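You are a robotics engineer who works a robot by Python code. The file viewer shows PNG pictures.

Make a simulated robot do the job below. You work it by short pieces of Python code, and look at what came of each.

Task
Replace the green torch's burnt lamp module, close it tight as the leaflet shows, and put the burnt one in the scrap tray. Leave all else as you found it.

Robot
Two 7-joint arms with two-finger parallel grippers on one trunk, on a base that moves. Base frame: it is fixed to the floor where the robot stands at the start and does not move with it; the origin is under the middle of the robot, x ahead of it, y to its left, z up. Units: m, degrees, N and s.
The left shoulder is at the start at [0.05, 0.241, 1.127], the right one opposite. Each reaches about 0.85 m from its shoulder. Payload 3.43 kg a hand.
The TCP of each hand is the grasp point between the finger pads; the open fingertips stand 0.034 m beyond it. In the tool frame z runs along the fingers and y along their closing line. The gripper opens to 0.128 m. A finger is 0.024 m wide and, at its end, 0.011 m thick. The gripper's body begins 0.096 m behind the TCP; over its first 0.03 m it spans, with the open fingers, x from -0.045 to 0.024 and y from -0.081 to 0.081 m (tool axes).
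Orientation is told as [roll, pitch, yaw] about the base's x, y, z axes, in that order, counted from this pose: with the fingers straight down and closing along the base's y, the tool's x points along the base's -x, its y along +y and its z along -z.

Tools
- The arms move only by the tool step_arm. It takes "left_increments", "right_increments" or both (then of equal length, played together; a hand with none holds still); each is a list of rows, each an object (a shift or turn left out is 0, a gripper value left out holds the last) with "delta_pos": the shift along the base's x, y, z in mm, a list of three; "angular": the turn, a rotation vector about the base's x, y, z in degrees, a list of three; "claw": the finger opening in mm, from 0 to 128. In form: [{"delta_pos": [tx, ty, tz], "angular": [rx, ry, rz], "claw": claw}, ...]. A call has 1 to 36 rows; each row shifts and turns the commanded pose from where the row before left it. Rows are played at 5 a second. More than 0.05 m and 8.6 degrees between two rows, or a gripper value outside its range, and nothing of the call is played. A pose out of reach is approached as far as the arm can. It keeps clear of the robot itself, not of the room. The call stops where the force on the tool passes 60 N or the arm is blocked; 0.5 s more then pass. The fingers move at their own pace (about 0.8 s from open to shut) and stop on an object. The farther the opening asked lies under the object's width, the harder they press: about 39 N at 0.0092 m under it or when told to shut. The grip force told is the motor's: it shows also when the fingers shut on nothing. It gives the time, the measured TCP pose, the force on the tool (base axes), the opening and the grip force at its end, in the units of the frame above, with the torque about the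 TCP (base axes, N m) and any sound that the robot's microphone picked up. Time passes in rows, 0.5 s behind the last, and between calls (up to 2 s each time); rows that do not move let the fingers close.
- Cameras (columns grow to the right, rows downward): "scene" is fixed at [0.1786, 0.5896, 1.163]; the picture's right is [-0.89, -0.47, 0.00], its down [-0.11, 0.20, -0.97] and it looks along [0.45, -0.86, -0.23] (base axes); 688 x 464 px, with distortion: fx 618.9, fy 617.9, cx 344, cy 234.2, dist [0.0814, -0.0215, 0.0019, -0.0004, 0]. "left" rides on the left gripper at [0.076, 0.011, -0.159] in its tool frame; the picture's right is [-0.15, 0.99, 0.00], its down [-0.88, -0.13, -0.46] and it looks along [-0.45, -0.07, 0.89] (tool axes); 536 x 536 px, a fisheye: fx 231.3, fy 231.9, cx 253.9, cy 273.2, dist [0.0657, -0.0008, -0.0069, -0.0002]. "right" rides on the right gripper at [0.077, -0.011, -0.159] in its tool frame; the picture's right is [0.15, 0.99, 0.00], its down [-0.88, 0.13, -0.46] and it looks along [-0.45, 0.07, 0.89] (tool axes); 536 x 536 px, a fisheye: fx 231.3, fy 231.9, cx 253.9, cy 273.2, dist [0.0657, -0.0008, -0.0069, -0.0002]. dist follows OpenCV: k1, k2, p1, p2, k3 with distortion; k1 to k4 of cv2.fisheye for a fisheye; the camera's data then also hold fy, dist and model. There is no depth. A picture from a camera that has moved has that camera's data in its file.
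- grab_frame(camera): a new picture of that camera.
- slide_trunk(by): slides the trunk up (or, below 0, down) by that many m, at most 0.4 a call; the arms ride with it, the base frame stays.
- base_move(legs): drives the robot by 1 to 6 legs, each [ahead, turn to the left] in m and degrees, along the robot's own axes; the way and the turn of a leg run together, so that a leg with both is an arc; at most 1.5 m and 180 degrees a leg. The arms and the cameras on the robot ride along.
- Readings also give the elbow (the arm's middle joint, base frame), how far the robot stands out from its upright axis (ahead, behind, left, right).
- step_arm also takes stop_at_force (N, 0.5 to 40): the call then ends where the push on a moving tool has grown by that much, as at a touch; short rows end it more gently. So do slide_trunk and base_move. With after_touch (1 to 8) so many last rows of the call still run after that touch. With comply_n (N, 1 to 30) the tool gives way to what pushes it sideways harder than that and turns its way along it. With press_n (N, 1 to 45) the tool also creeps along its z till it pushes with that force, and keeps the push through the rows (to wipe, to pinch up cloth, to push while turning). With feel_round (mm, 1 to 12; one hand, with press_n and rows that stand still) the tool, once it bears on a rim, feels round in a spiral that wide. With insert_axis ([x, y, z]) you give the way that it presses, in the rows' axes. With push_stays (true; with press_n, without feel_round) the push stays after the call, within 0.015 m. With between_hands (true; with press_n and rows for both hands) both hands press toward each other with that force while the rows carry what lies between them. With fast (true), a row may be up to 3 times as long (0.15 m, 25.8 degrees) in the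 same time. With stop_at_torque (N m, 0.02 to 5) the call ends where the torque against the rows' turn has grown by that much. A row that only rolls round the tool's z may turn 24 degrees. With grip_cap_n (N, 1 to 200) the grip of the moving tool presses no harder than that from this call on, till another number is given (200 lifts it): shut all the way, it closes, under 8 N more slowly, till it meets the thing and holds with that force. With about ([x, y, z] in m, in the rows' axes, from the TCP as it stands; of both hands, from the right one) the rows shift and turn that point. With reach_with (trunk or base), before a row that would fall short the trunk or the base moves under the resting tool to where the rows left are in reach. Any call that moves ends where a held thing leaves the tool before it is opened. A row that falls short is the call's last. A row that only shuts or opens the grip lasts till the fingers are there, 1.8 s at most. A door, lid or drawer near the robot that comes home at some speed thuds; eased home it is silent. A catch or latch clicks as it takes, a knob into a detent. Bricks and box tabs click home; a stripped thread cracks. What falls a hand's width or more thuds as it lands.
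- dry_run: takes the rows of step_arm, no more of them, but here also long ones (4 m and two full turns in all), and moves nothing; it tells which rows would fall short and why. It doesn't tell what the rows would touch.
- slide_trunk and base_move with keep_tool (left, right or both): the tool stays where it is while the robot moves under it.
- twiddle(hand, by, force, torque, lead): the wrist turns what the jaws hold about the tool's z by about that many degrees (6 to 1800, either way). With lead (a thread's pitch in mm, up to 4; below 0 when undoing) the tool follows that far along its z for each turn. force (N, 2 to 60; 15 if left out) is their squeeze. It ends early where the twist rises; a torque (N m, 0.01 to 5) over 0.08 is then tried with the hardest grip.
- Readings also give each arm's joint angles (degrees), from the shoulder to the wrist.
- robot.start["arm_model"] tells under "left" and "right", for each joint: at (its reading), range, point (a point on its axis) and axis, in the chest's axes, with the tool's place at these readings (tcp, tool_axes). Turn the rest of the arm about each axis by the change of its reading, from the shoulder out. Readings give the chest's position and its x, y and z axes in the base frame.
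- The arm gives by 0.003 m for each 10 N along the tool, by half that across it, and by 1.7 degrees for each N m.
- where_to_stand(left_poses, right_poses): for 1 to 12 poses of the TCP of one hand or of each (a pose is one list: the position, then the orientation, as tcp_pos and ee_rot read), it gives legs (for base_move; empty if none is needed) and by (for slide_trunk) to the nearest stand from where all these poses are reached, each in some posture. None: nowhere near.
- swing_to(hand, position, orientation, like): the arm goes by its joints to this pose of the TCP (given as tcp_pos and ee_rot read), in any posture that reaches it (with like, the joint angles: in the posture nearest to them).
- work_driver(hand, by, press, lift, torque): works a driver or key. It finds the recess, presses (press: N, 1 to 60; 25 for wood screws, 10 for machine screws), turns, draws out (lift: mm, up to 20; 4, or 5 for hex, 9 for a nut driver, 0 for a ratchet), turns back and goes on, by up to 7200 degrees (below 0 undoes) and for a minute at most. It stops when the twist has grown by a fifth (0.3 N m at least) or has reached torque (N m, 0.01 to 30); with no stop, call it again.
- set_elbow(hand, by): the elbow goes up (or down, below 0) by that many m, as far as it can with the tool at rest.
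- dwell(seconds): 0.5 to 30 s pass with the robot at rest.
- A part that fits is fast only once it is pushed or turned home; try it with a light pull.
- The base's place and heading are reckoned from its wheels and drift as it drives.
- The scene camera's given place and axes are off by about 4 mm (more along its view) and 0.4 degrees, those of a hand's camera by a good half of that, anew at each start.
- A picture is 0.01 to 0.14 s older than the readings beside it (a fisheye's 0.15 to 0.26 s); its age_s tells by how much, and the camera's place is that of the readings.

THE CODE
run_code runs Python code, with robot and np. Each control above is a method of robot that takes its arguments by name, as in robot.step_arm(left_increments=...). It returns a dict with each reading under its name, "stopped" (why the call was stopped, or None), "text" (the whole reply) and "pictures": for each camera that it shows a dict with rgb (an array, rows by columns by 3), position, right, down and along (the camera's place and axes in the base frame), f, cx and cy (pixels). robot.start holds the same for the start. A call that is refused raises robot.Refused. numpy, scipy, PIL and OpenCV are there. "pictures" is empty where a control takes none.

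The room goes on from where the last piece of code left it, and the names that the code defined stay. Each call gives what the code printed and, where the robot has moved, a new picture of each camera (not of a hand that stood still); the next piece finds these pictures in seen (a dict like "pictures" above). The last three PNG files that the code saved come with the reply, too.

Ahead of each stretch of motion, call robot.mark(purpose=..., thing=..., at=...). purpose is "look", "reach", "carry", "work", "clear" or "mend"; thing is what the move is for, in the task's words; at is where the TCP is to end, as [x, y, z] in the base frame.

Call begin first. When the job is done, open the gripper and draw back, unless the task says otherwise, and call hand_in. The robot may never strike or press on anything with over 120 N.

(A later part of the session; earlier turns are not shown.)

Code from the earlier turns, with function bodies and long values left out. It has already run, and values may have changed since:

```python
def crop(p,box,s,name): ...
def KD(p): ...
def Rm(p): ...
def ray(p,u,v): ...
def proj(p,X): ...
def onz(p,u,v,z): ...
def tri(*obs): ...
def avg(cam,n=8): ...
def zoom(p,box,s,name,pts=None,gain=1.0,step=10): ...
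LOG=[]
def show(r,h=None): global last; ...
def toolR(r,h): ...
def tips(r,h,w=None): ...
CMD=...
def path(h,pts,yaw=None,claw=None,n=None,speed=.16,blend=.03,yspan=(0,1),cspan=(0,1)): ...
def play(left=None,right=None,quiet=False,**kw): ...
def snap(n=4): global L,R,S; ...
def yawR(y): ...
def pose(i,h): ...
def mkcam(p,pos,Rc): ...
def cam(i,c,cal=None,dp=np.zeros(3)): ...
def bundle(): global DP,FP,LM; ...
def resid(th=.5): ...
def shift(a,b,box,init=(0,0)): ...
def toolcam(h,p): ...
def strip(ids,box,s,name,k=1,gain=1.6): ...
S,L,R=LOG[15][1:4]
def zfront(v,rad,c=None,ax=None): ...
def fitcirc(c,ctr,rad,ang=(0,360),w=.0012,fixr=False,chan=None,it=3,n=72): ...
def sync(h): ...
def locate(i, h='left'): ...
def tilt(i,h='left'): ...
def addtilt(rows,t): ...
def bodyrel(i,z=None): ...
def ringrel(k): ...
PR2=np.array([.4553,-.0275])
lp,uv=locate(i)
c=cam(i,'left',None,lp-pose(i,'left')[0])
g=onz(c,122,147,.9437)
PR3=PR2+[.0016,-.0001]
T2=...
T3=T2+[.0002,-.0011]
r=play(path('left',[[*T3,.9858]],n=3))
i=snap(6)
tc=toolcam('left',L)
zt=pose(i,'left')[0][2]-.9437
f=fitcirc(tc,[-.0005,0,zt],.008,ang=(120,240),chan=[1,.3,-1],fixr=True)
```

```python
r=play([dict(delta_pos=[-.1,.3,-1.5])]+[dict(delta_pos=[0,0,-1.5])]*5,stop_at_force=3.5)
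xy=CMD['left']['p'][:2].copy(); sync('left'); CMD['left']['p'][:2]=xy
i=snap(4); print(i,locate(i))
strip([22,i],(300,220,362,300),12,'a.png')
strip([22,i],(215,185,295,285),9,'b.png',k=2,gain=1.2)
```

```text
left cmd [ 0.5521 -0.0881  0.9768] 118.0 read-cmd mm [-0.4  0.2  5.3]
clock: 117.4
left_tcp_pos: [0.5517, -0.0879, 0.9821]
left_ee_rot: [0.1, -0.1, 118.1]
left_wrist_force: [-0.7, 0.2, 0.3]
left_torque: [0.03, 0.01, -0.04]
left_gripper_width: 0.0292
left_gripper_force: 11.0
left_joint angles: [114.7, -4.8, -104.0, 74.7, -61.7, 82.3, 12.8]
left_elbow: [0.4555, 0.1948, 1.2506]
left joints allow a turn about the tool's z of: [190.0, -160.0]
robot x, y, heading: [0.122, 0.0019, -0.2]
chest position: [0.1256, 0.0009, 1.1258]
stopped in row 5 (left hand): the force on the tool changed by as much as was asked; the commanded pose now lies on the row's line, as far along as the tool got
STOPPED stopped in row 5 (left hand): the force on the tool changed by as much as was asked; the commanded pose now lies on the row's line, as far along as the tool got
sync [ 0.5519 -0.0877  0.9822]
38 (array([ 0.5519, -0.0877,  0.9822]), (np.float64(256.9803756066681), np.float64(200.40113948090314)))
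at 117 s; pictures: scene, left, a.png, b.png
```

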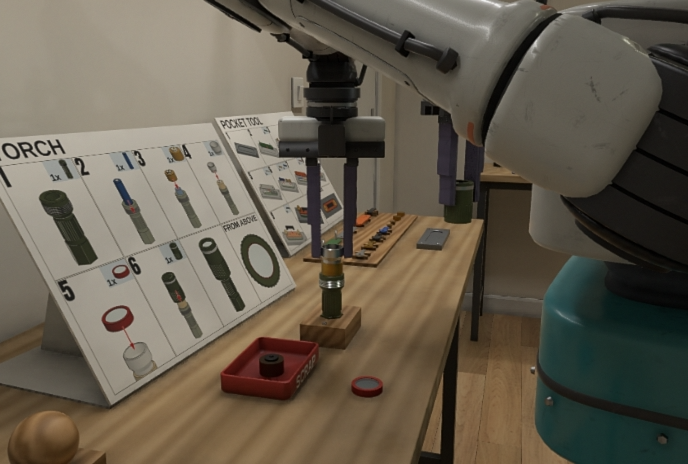

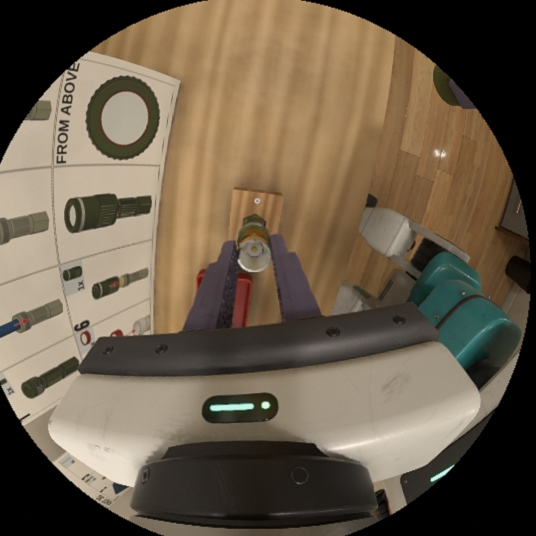

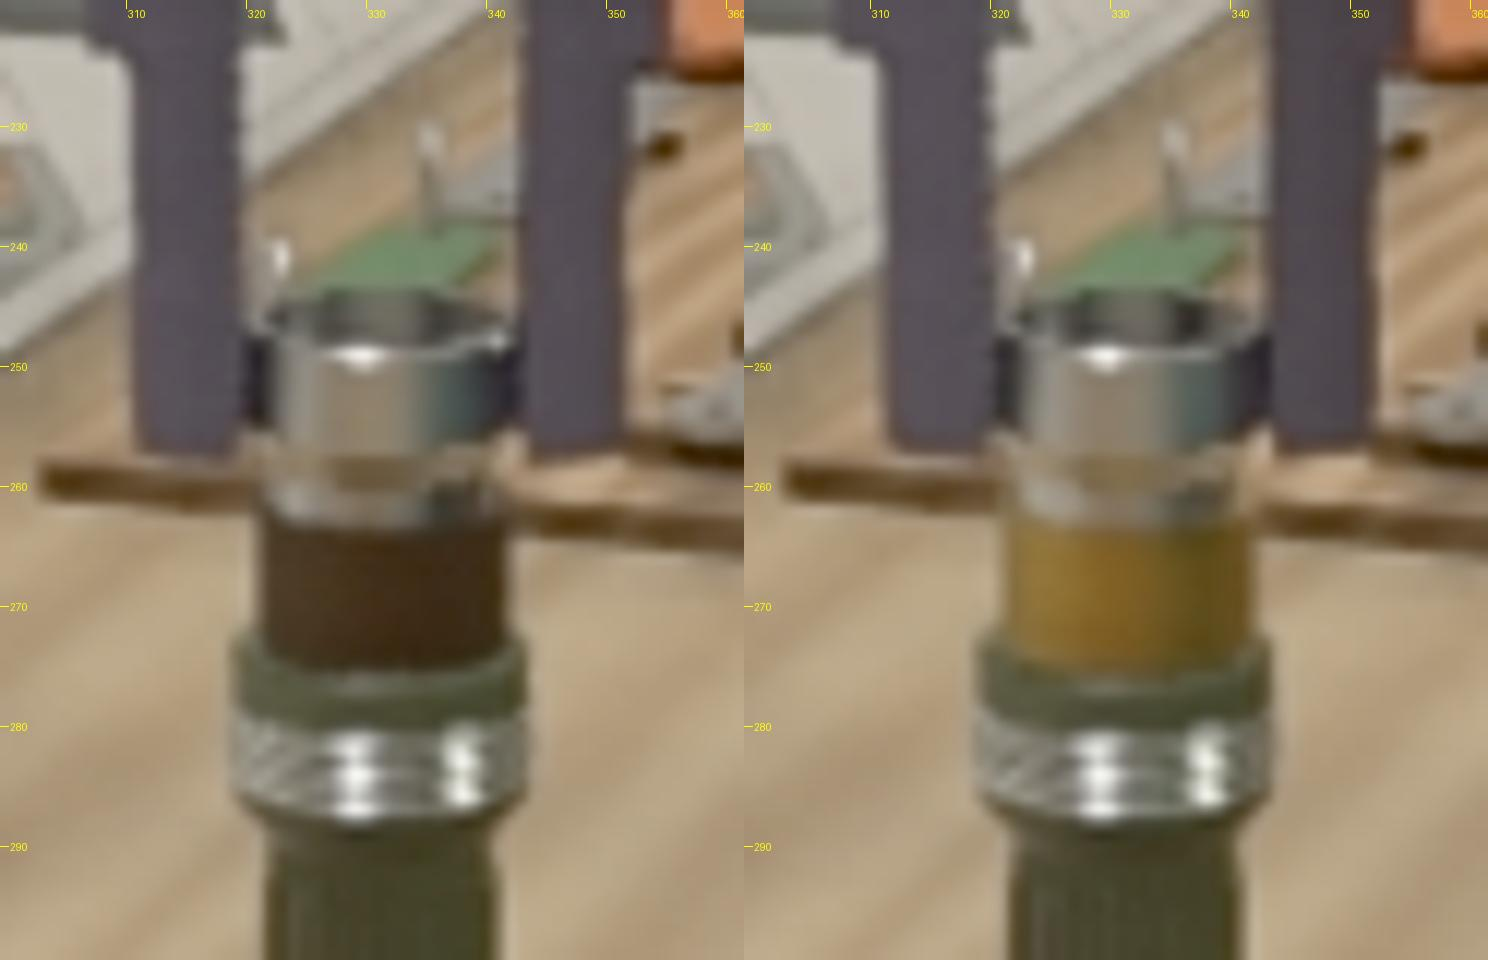

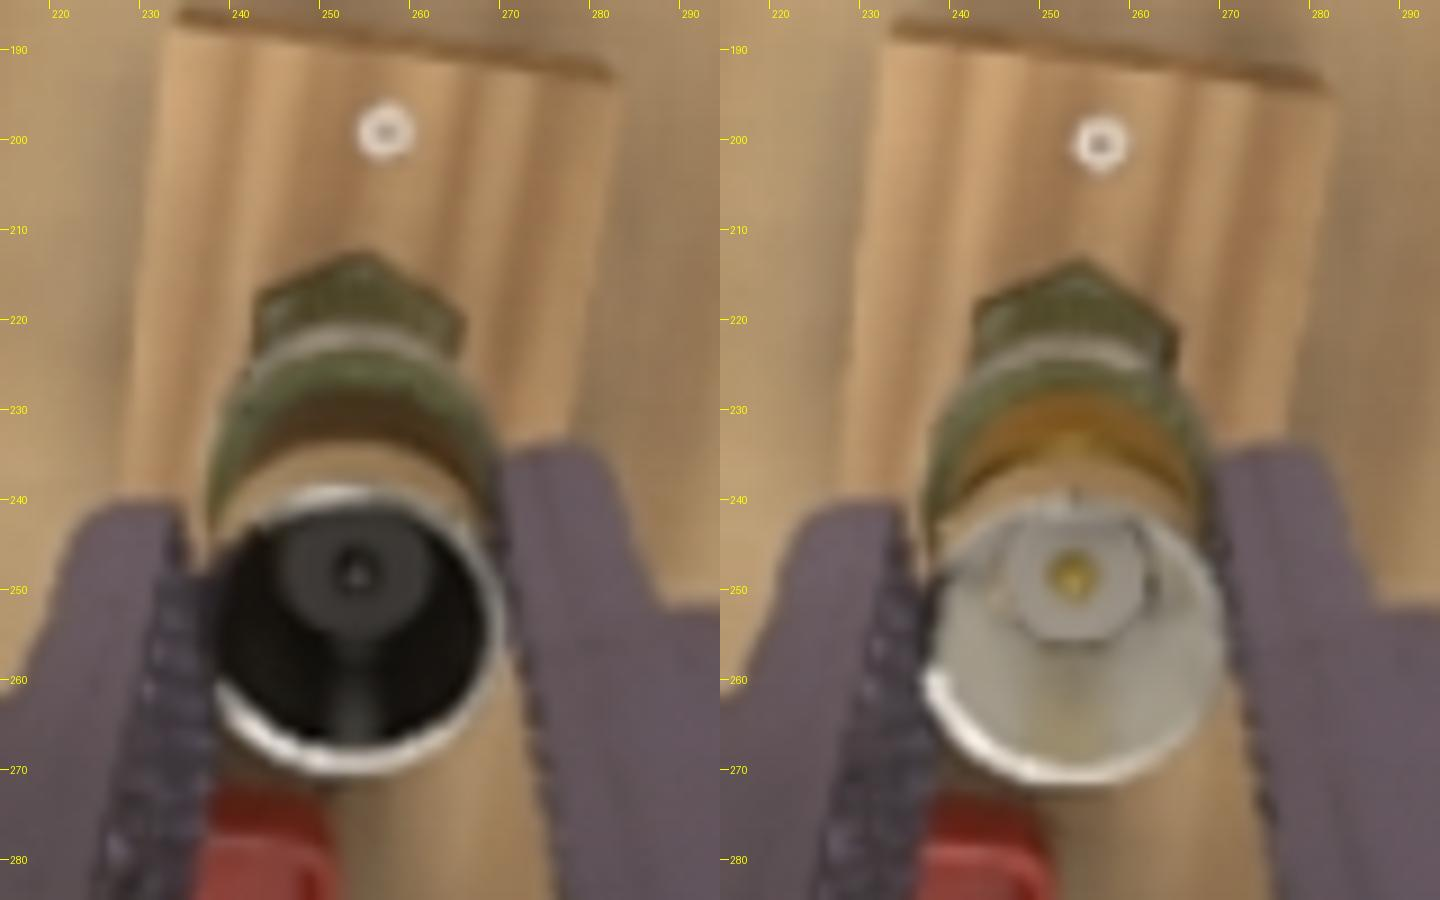

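```python
xy=CMD['left']['p'][:2].copy()
robot.mark(purpose='clear',thing="torch's reflector",at=[*xy,1.015])
r=play([dict(claw=42)])
PL2=np.array([.4434,.0298])
robot.mark(purpose='reach',thing="torch's lens",at=[*PL2,.8753])
r=play(path('left',[[*xy,1.018],[.50,-.03,1.012],[*PL2,.94],[*PL2,.893]],claw=48,n=13,blend=.04))
i=snap(4); print(i,tilt(i))
tc=toolcam('left',L); zt=pose(i,'left')[0][2]-.8477
f=fitcirc(tc,[0,0,zt],.0132,chan=[1,-.5,-.5],w=.003); f=fitcirc(tc,f[0],.0132,chan=[1,-.5,-.5]); print(f[0]*1000,f[1:3])
zoom(L,(205,195,305,295),10,'b.png',gain=1.2,pts=f[3])
u,v=proj(cam(i,'left'),[.552,-.087,.94])[0].astype(int); zoom(L,(u-50,max(0,v-50),u+50,v+50),10,'a.png',gain=1.3)
```

```text
left cmd [ 0.5521 -0.0881  0.9822] 118.0 read-cmd mm [-0.4     0.2    -0.1759]
clock: 117.9
left_tcp_pos: [0.5517, -0.0879, 0.982]
left_ee_rot: [0.1, -0.1, 118.1]
left_wrist_force: [-0.4, 0.5, 0.7]
left_mean force: [-0.05, 0.04, 0.41]
left_torque: [0.0, -0.03, 0.03]
left_gripper_width: 0.0422
left_gripper_force: 0.0
left_joint angles: [114.7, -4.8, -104.0, 74.7, -61.6, 82.3, 12.8]
left_elbow: [0.4555, 0.1948, 1.2506]
left joints allow a turn about the tool's z of: [190.0, -160.0]
robot x, y, heading: [0.122, 0.0019, -0.2]
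chest position: [0.1256, 0.0009, 1.1258]
left cmd [0.4434 0.0298 0.893 ] 118.0 read-cmd mm [0.2 0.3 1.5]
clock: 120.9
left_tcp_pos: [0.4436, 0.0301, 0.8945]
left_ee_rot: [-0.3, -0.3, 118.2]
left_wrist_force: [-0.6, 0.4, -0.5]
left_torque: [0.0, 0.01, 0.05]
left_gripper_width: 0.0483
left_gripper_force: 0.0
left_joint angles: [115.0, 15.3, -112.3, 119.4, -74.9, 66.1, 34.4]
left_elbow: [0.4538, 0.3026, 1.2509]
left joints allow a turn about the tool's z of: [210.0, -190.0]
robot x, y, heading: [0.122, 0.0019, -0.2]
chest position: [0.1256, 0.0009, 1.1259]
39 [-0.3294  0.0774  0.    ]
[-1.1933  0.136  45.4126] (np.float64(0.01310807504736324), 0.06850141388925385)
at 121 s; pictures: scene, left, b.png, a.png
```

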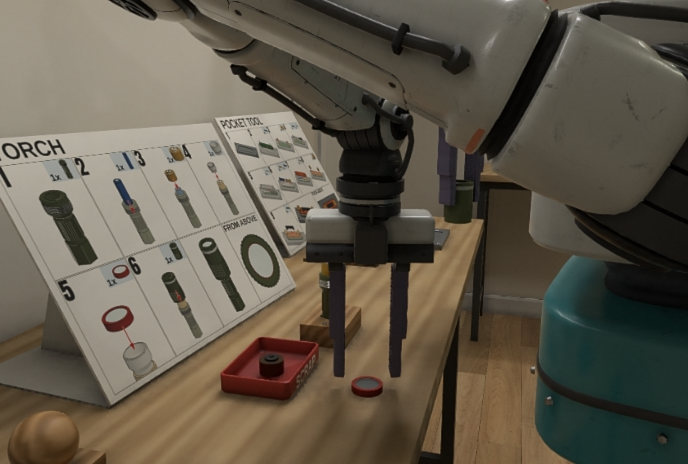

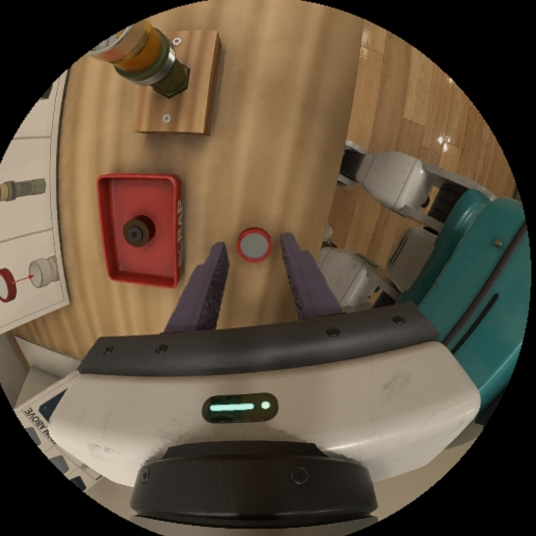

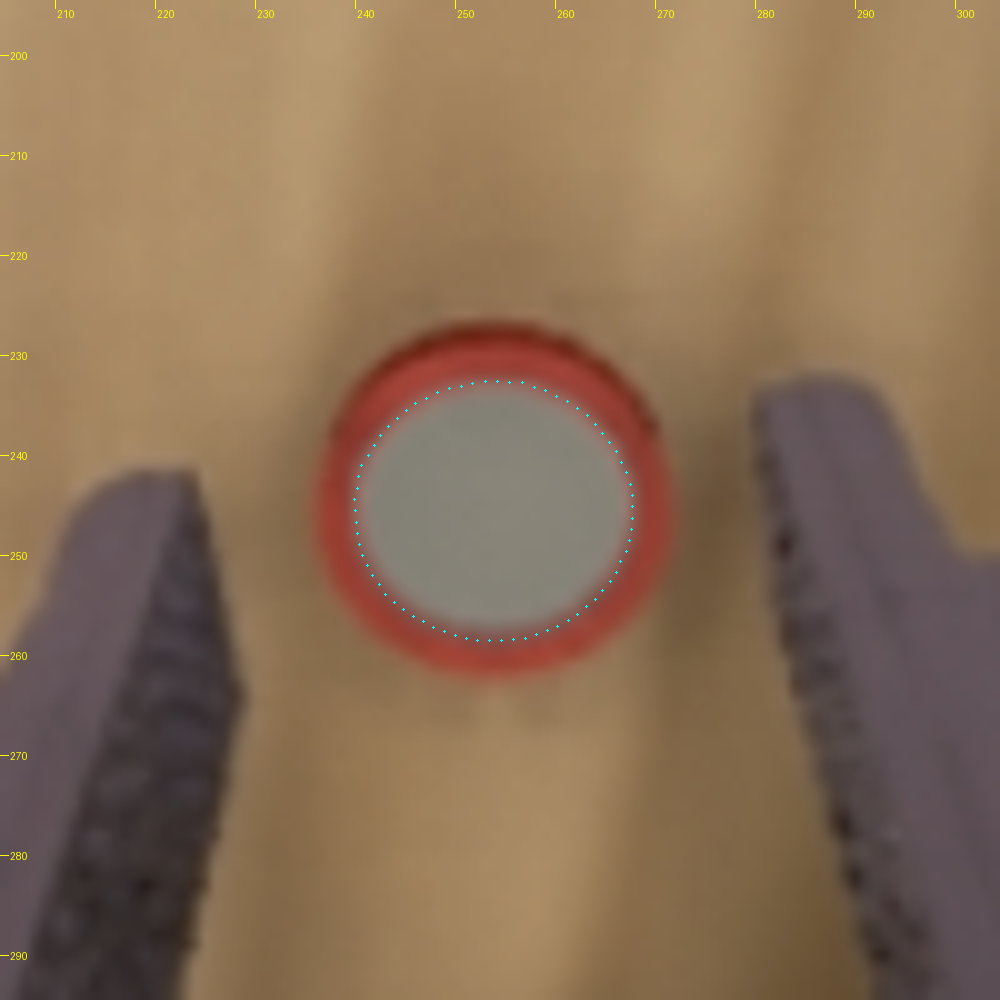

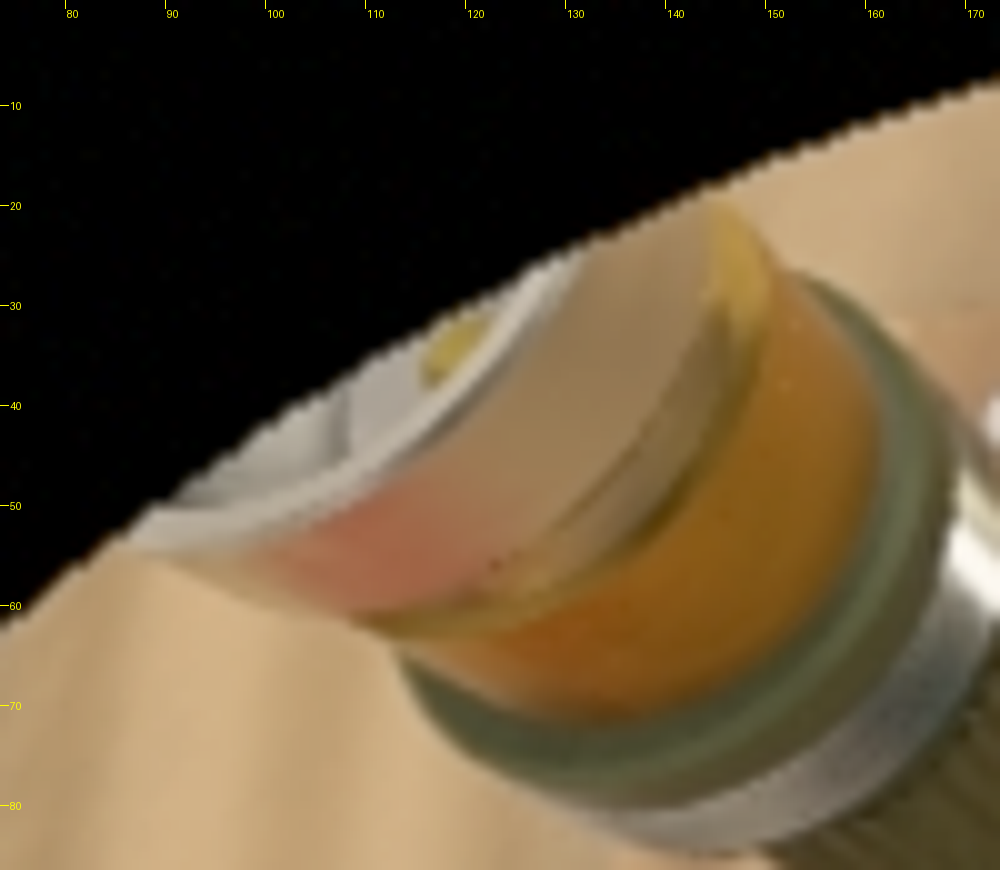

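```python
PL3=PL2+[-.0005,.0011]
r=play(path('left',[[*PL3,.8754]],claw=42,n=4)+[dict(claw=20)])
i=snap(4); print(i,tilt(i),pose(i,'left')[0])
tc=toolcam('left',L); f=fitcirc(tc,[0,0,.0272],.0132,chan=[1,-.5,-.5]); print(f[0]*1000,f[1:3])
strip([20,i],(335,345,400,405),12,'c.png')
if abs(r['left_gripper_width']-.033)<.002:
    T4=np.array([.5517,-.0872])
    robot.mark(purpose='carry',thing="torch's lens",at=[*T4,.9935])
    r=play(path('left',[[*PL3,.94],[.50,-.03,1.018],[*T4,1.018],[*T4,1.003]],n=13,blend=.05))
    i=snap(6); print(i,tilt(i),locate(i),ringrel(i))
    tc=toolcam('left',L); f=fitcirc(tc,[0,0,.0272],.0132,chan=[1,-.5,-.5]); print(f[0]*1000,f[1:3])
    strip([18,i],(300,215,362,295),12,'a.png')
    strip([18,i],(215,185,295,285),9,'b.png',k=2,gain=1.2)
```

```text
left cmd [0.4429 0.0309 0.8754] 118.0 read-cmd mm [ 0.2 -1.   0.5]
clock: 122.9
left_tcp_pos: [0.4431, 0.0299, 0.8759]
left_ee_rot: [-0.1, 0.0, 118.1]
left_wrist_force: [0.1, 0.3, 0.3]
left_torque: [0.0, -0.01, 0.05]
left_gripper_width: 0.033
left_gripper_force: 10.8
left_joint angles: [113.2, 14.8, -114.2, 119.9, -78.0, 64.1, 35.9]
left_elbow: [0.4574, 0.3016, 1.2367]
left joints allow a turn about the tool's z of: [210.0, -180.0]
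robot x, y, heading: [0.122, 0.0019, -0.2]
chest position: [0.1256, 0.0009, 1.1259]
40 [0.0437 0.1265 0.    ] [0.4425 0.0306 0.8757]
[-0.7427  0.1972 27.2   ] (np.float64(0.013246754533375033), 0.06620045568345855)
left cmd [ 0.5517 -0.0872  1.003 ] 118.0 read-cmd mm [-0.1 -1.3  0.3]
clock: 125.8
left_tcp_pos: [0.5516, -0.0885, 1.0033]
left_ee_rot: [0.0, -0.1, 118.0]
left_wrist_force: [0.7, -0.3, -0.5]
left_torque: [0.01, -0.01, 0.0]
left_gripper_width: 0.033
left_gripper_force: 10.6
left_joint angles: [115.7, -4.8, -102.0, 73.4, -61.3, 85.0, 12.4]
left_elbow: [0.455, 0.1933, 1.2561]
left joints allow a turn about the tool's z of: [190.0, -160.0]
robot x, y, heading: [0.122, 0.0019, -0.2]
chest position: [0.1238, -0.0007, 1.1274]
41 [-0.0739 -0.1439 -0.    ] (array([ 0.5515, -0.0867,  1.0033]), (np.float64(256.76684937068615), np.float64(196.6564149411287))) (array([ 0.765 , -1.0659, 82.8488]), 0.4533671518883259)
[-0.7748  0.2162 27.2   ] (np.float64(0.013228726863240961), 0.0779343864848595)
at 126 s; pictures: scene, left, c.png, a.png, b.png
```

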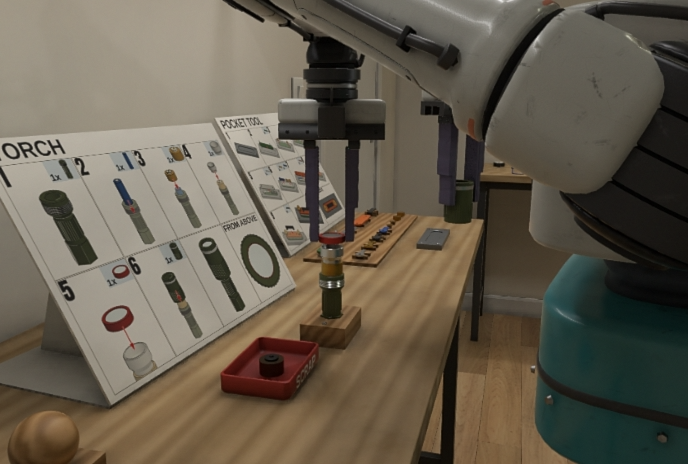

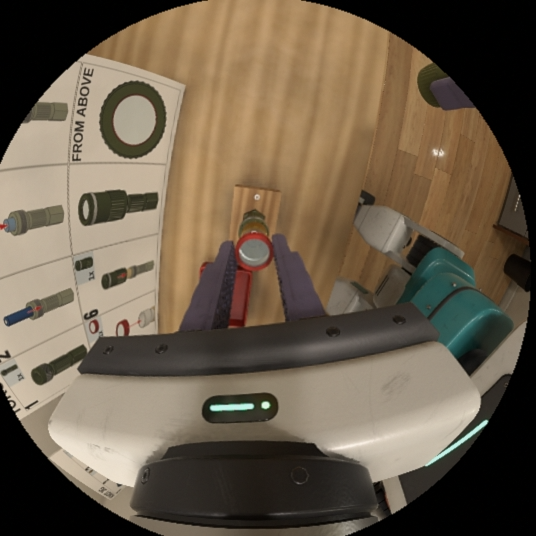

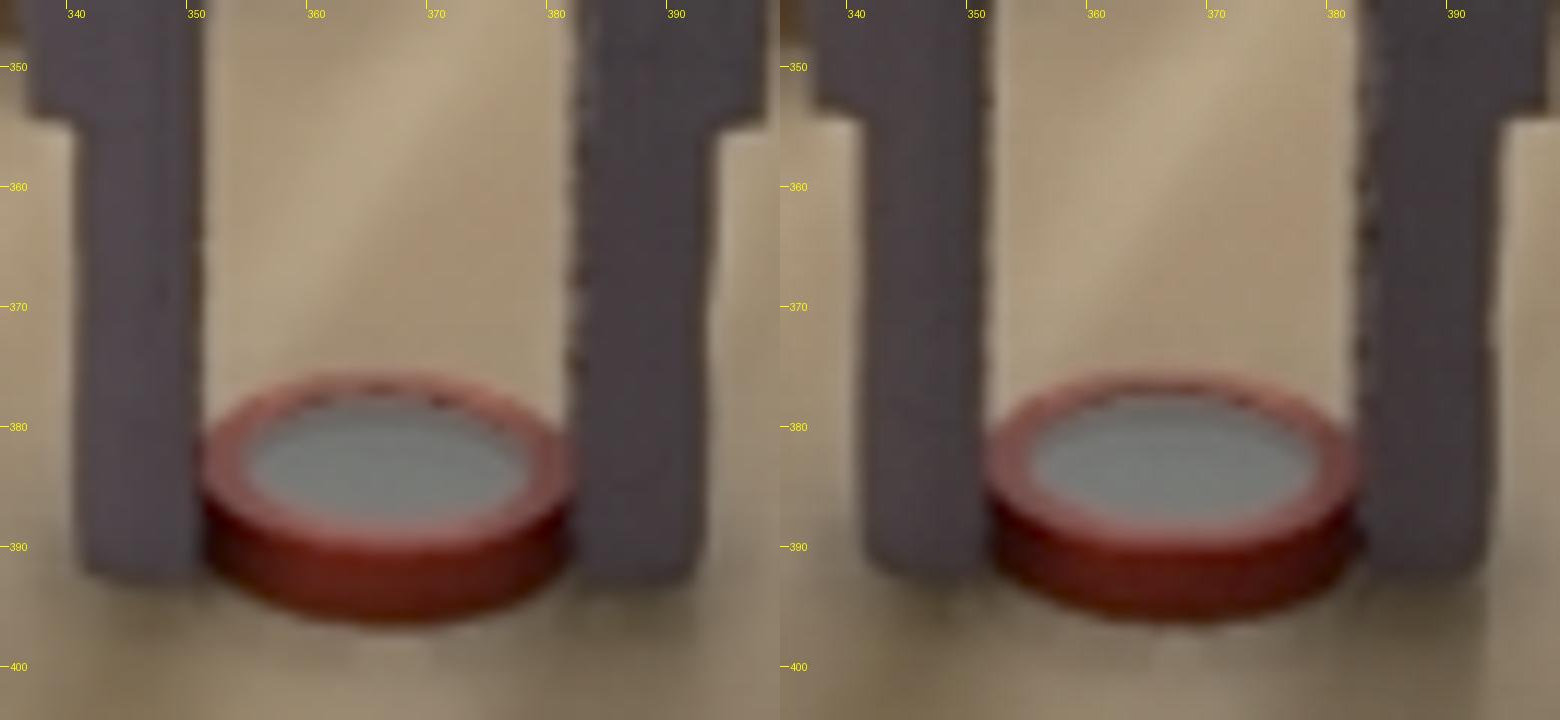

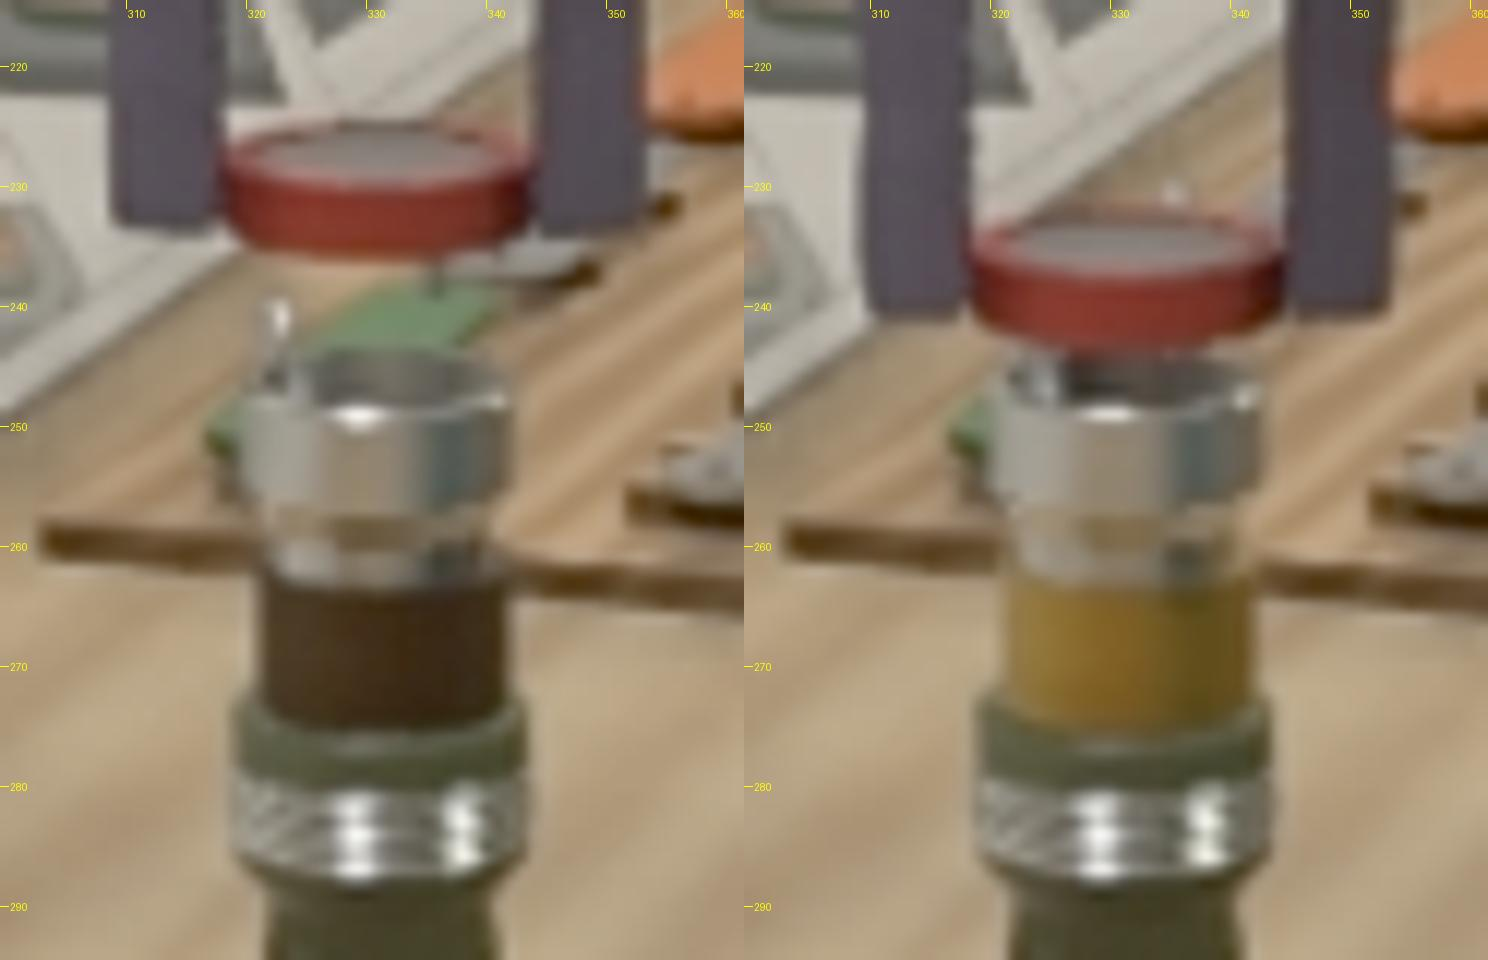

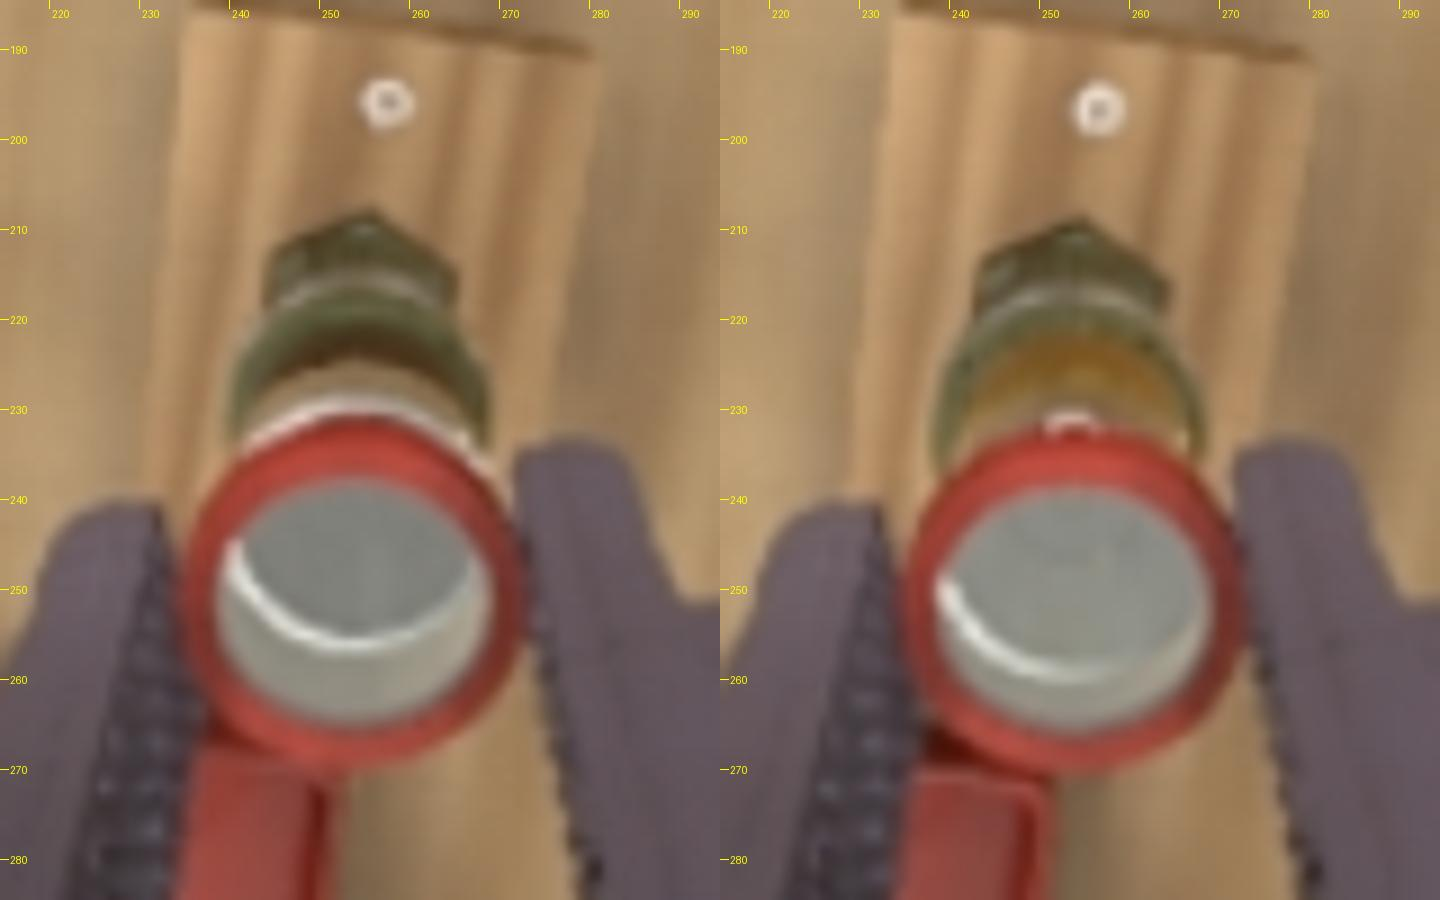

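```python
def rimrel(k,z=None):
    t=toolcam('left',LOG[k][2]); z=(pose(k,'left')[0][2] if z is None else z)-.9615
    a=fitcirc(t,[0,0,z],.0131,ang=(150,235),chan=[1,1,1],fixr=True)[0]; b=fitcirc(t,[0,0,z],.0150,ang=(150,235),chan=[-1,-1,-1],fixr=True)[0]; return (a+b)/2*1000
print(rimrel(18),rimrel(21),rimrel(i))
dx=np.clip(rimrel(i)[0]+.8,0,1.5)*.85/1000; T5=T4+dx*np.array([.47,-.88]); print(dx)
r=play(path('left',[[*T5,.9983]],n=3))
i=snap(6); print(i,tilt(i),locate(i),rimrel(i))
strip([41,i],(300,215,362,295),12,'a.png')
strip([41,i],(215,185,295,285),9,'b.png',k=2,gain=1.2)
```

```text
[-0.5642  0.5824 52.2321] [ 0.5464 -0.0602 42.9021] [ 0.5443  0.3154 41.8488]
0.0011426390706136902
left cmd [ 0.5522 -0.0882  0.9983] 118.0 read-cmd mm [-1.137  -0.2945  0.6   ]
clock: 126.8
left_tcp_pos: [0.5511, -0.0885, 0.9989]
left_ee_rot: [0.1, 0.0, 118.3]
left_wrist_force: [-0.1, -0.1, 0.1]
left_torque: [-0.01, -0.01, 0.03]
left_gripper_width: 0.033
left_gripper_force: 10.7
left_joint angles: [115.3, -4.7, -102.2, 73.8, -61.6, 84.4, 12.6]
left_elbow: [0.455, 0.1953, 1.2536]
left joints allow a turn about the tool's z of: [190.0, -160.0]
robot x, y, heading: [0.122, 0.0019, -0.2]
chest position: [0.1238, -0.0007, 1.1274]
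42 [ 0.0463 -0.0553  0.    ] (array([ 0.552 , -0.0878,  0.9985]), (np.float64(257.05711086226205), np.float64(198.44848824188134))) [ 0.4233 -0.9639 36.952 ]
at 127 s; pictures: scene, left, a.png, b.png
```

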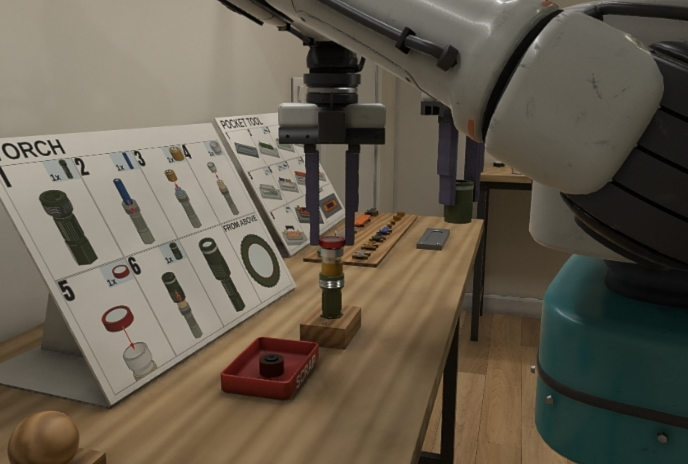

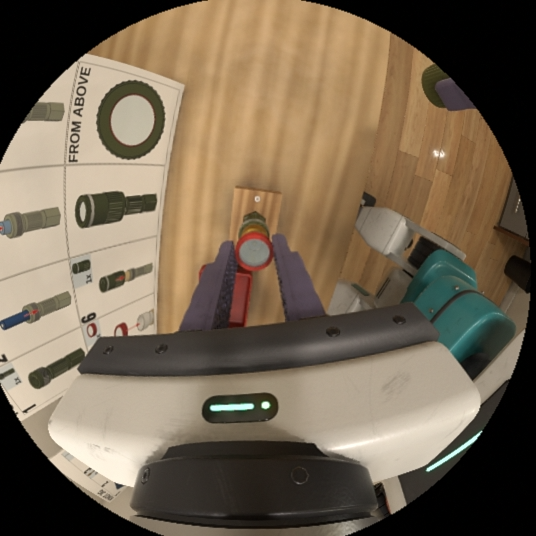

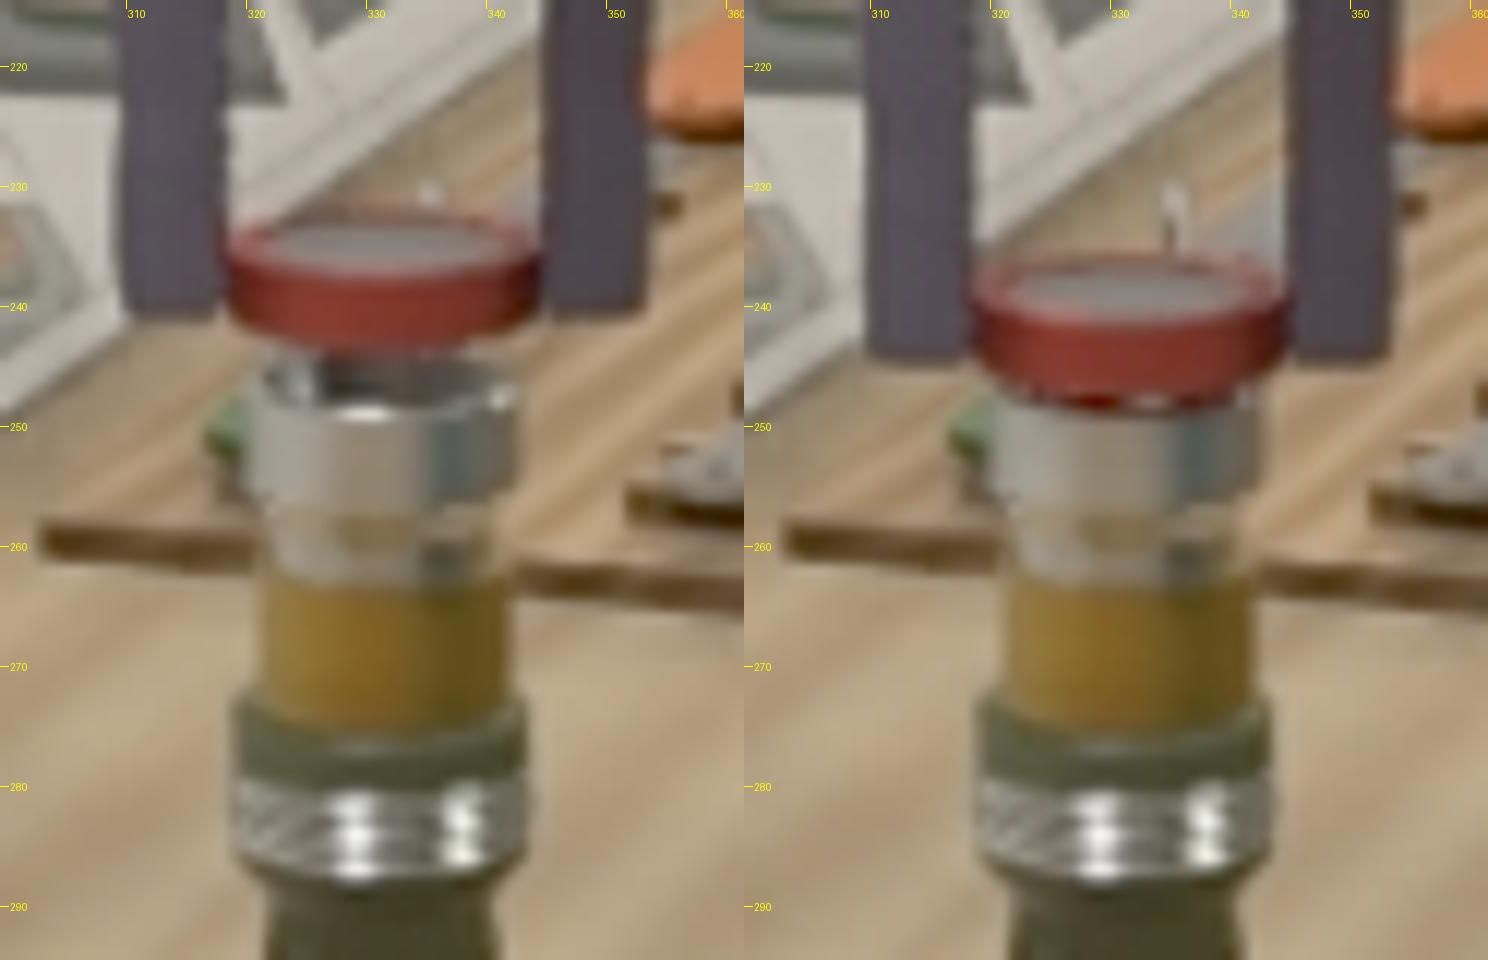

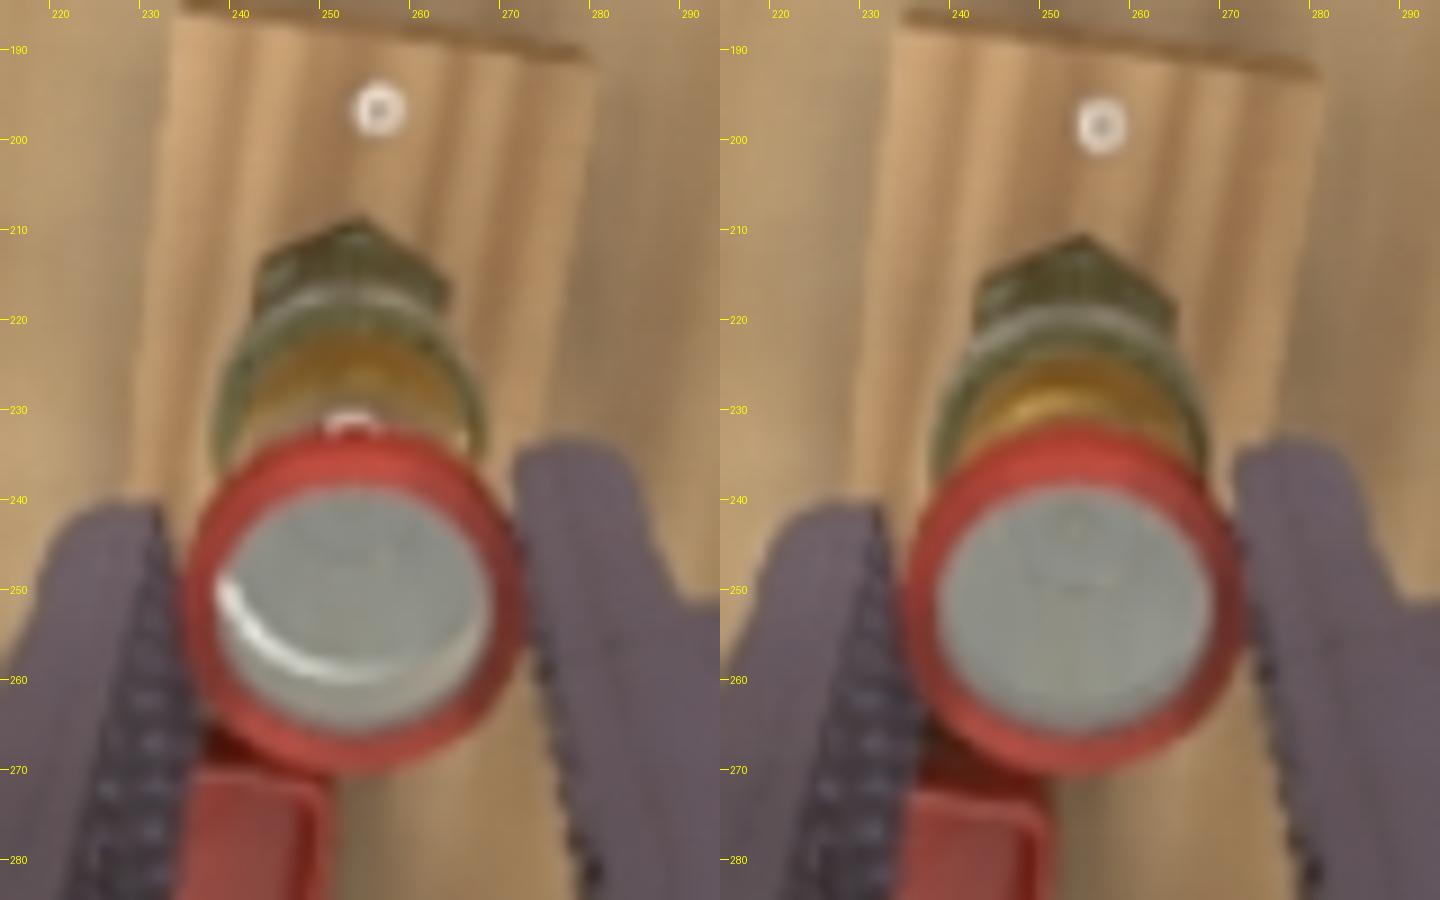

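```python
r=play([dict(delta_pos=[.2,.1,-1.5])]+[dict(delta_pos=[0,0,-1.5])]*6,stop_at_force=3.5)
xy=CMD['left']['p'][:2].copy(); sync('left'); CMD['left']['p'][:2]=xy
i=snap(4); print(i,locate(i))
strip([17,i],(300,215,362,295),12,'a.png')
strip([17,i],(215,185,295,285),9,'b.png',k=2,gain=1.2)
print(shift(LOG[17][1],S,(321,238,341,254)))
```

```text
left cmd [ 0.5524 -0.0881  0.9878] 118.0 read-cmd mm [-1.737   0.6055  8.8   ]
clock: 128.1
left_tcp_pos: [0.5507, -0.0875, 0.9966]
left_ee_rot: [0.1, 0.0, 118.3]
left_wrist_force: [-0.6, 0.7, 1.5]
left_torque: [0.03, 0.0, -0.01]
left_gripper_width: 0.033
left_gripper_force: 10.8
left_joint angles: [115.2, -4.7, -102.3, 74.0, -61.8, 84.2, 12.7]
left_elbow: [0.4553, 0.195, 1.2541]
left joints allow a turn about the tool's z of: [190.0, -170.0]
robot x, y, heading: [0.122, 0.0019, -0.2]
chest position: [0.1237, -0.0007, 1.1274]
stopped in row 4 (left hand): the force on the tool changed by as much as was asked; the commanded pose now lies on the row's line, as far along as the tool got
STOPPED stopped in row 4 (left hand): the force on the tool changed by as much as was asked; the commanded pose now lies on the row's line, as far along as the tool got
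sync [ 0.5514 -0.0879  0.9964]
43 (array([ 0.552 , -0.0877,  0.9964]), (np.float64(257.07014312776255), np.float64(198.5991370237845)))
[ 0.8379 -2.1454]
at 128 s; pictures: scene, a.png, b.png
```

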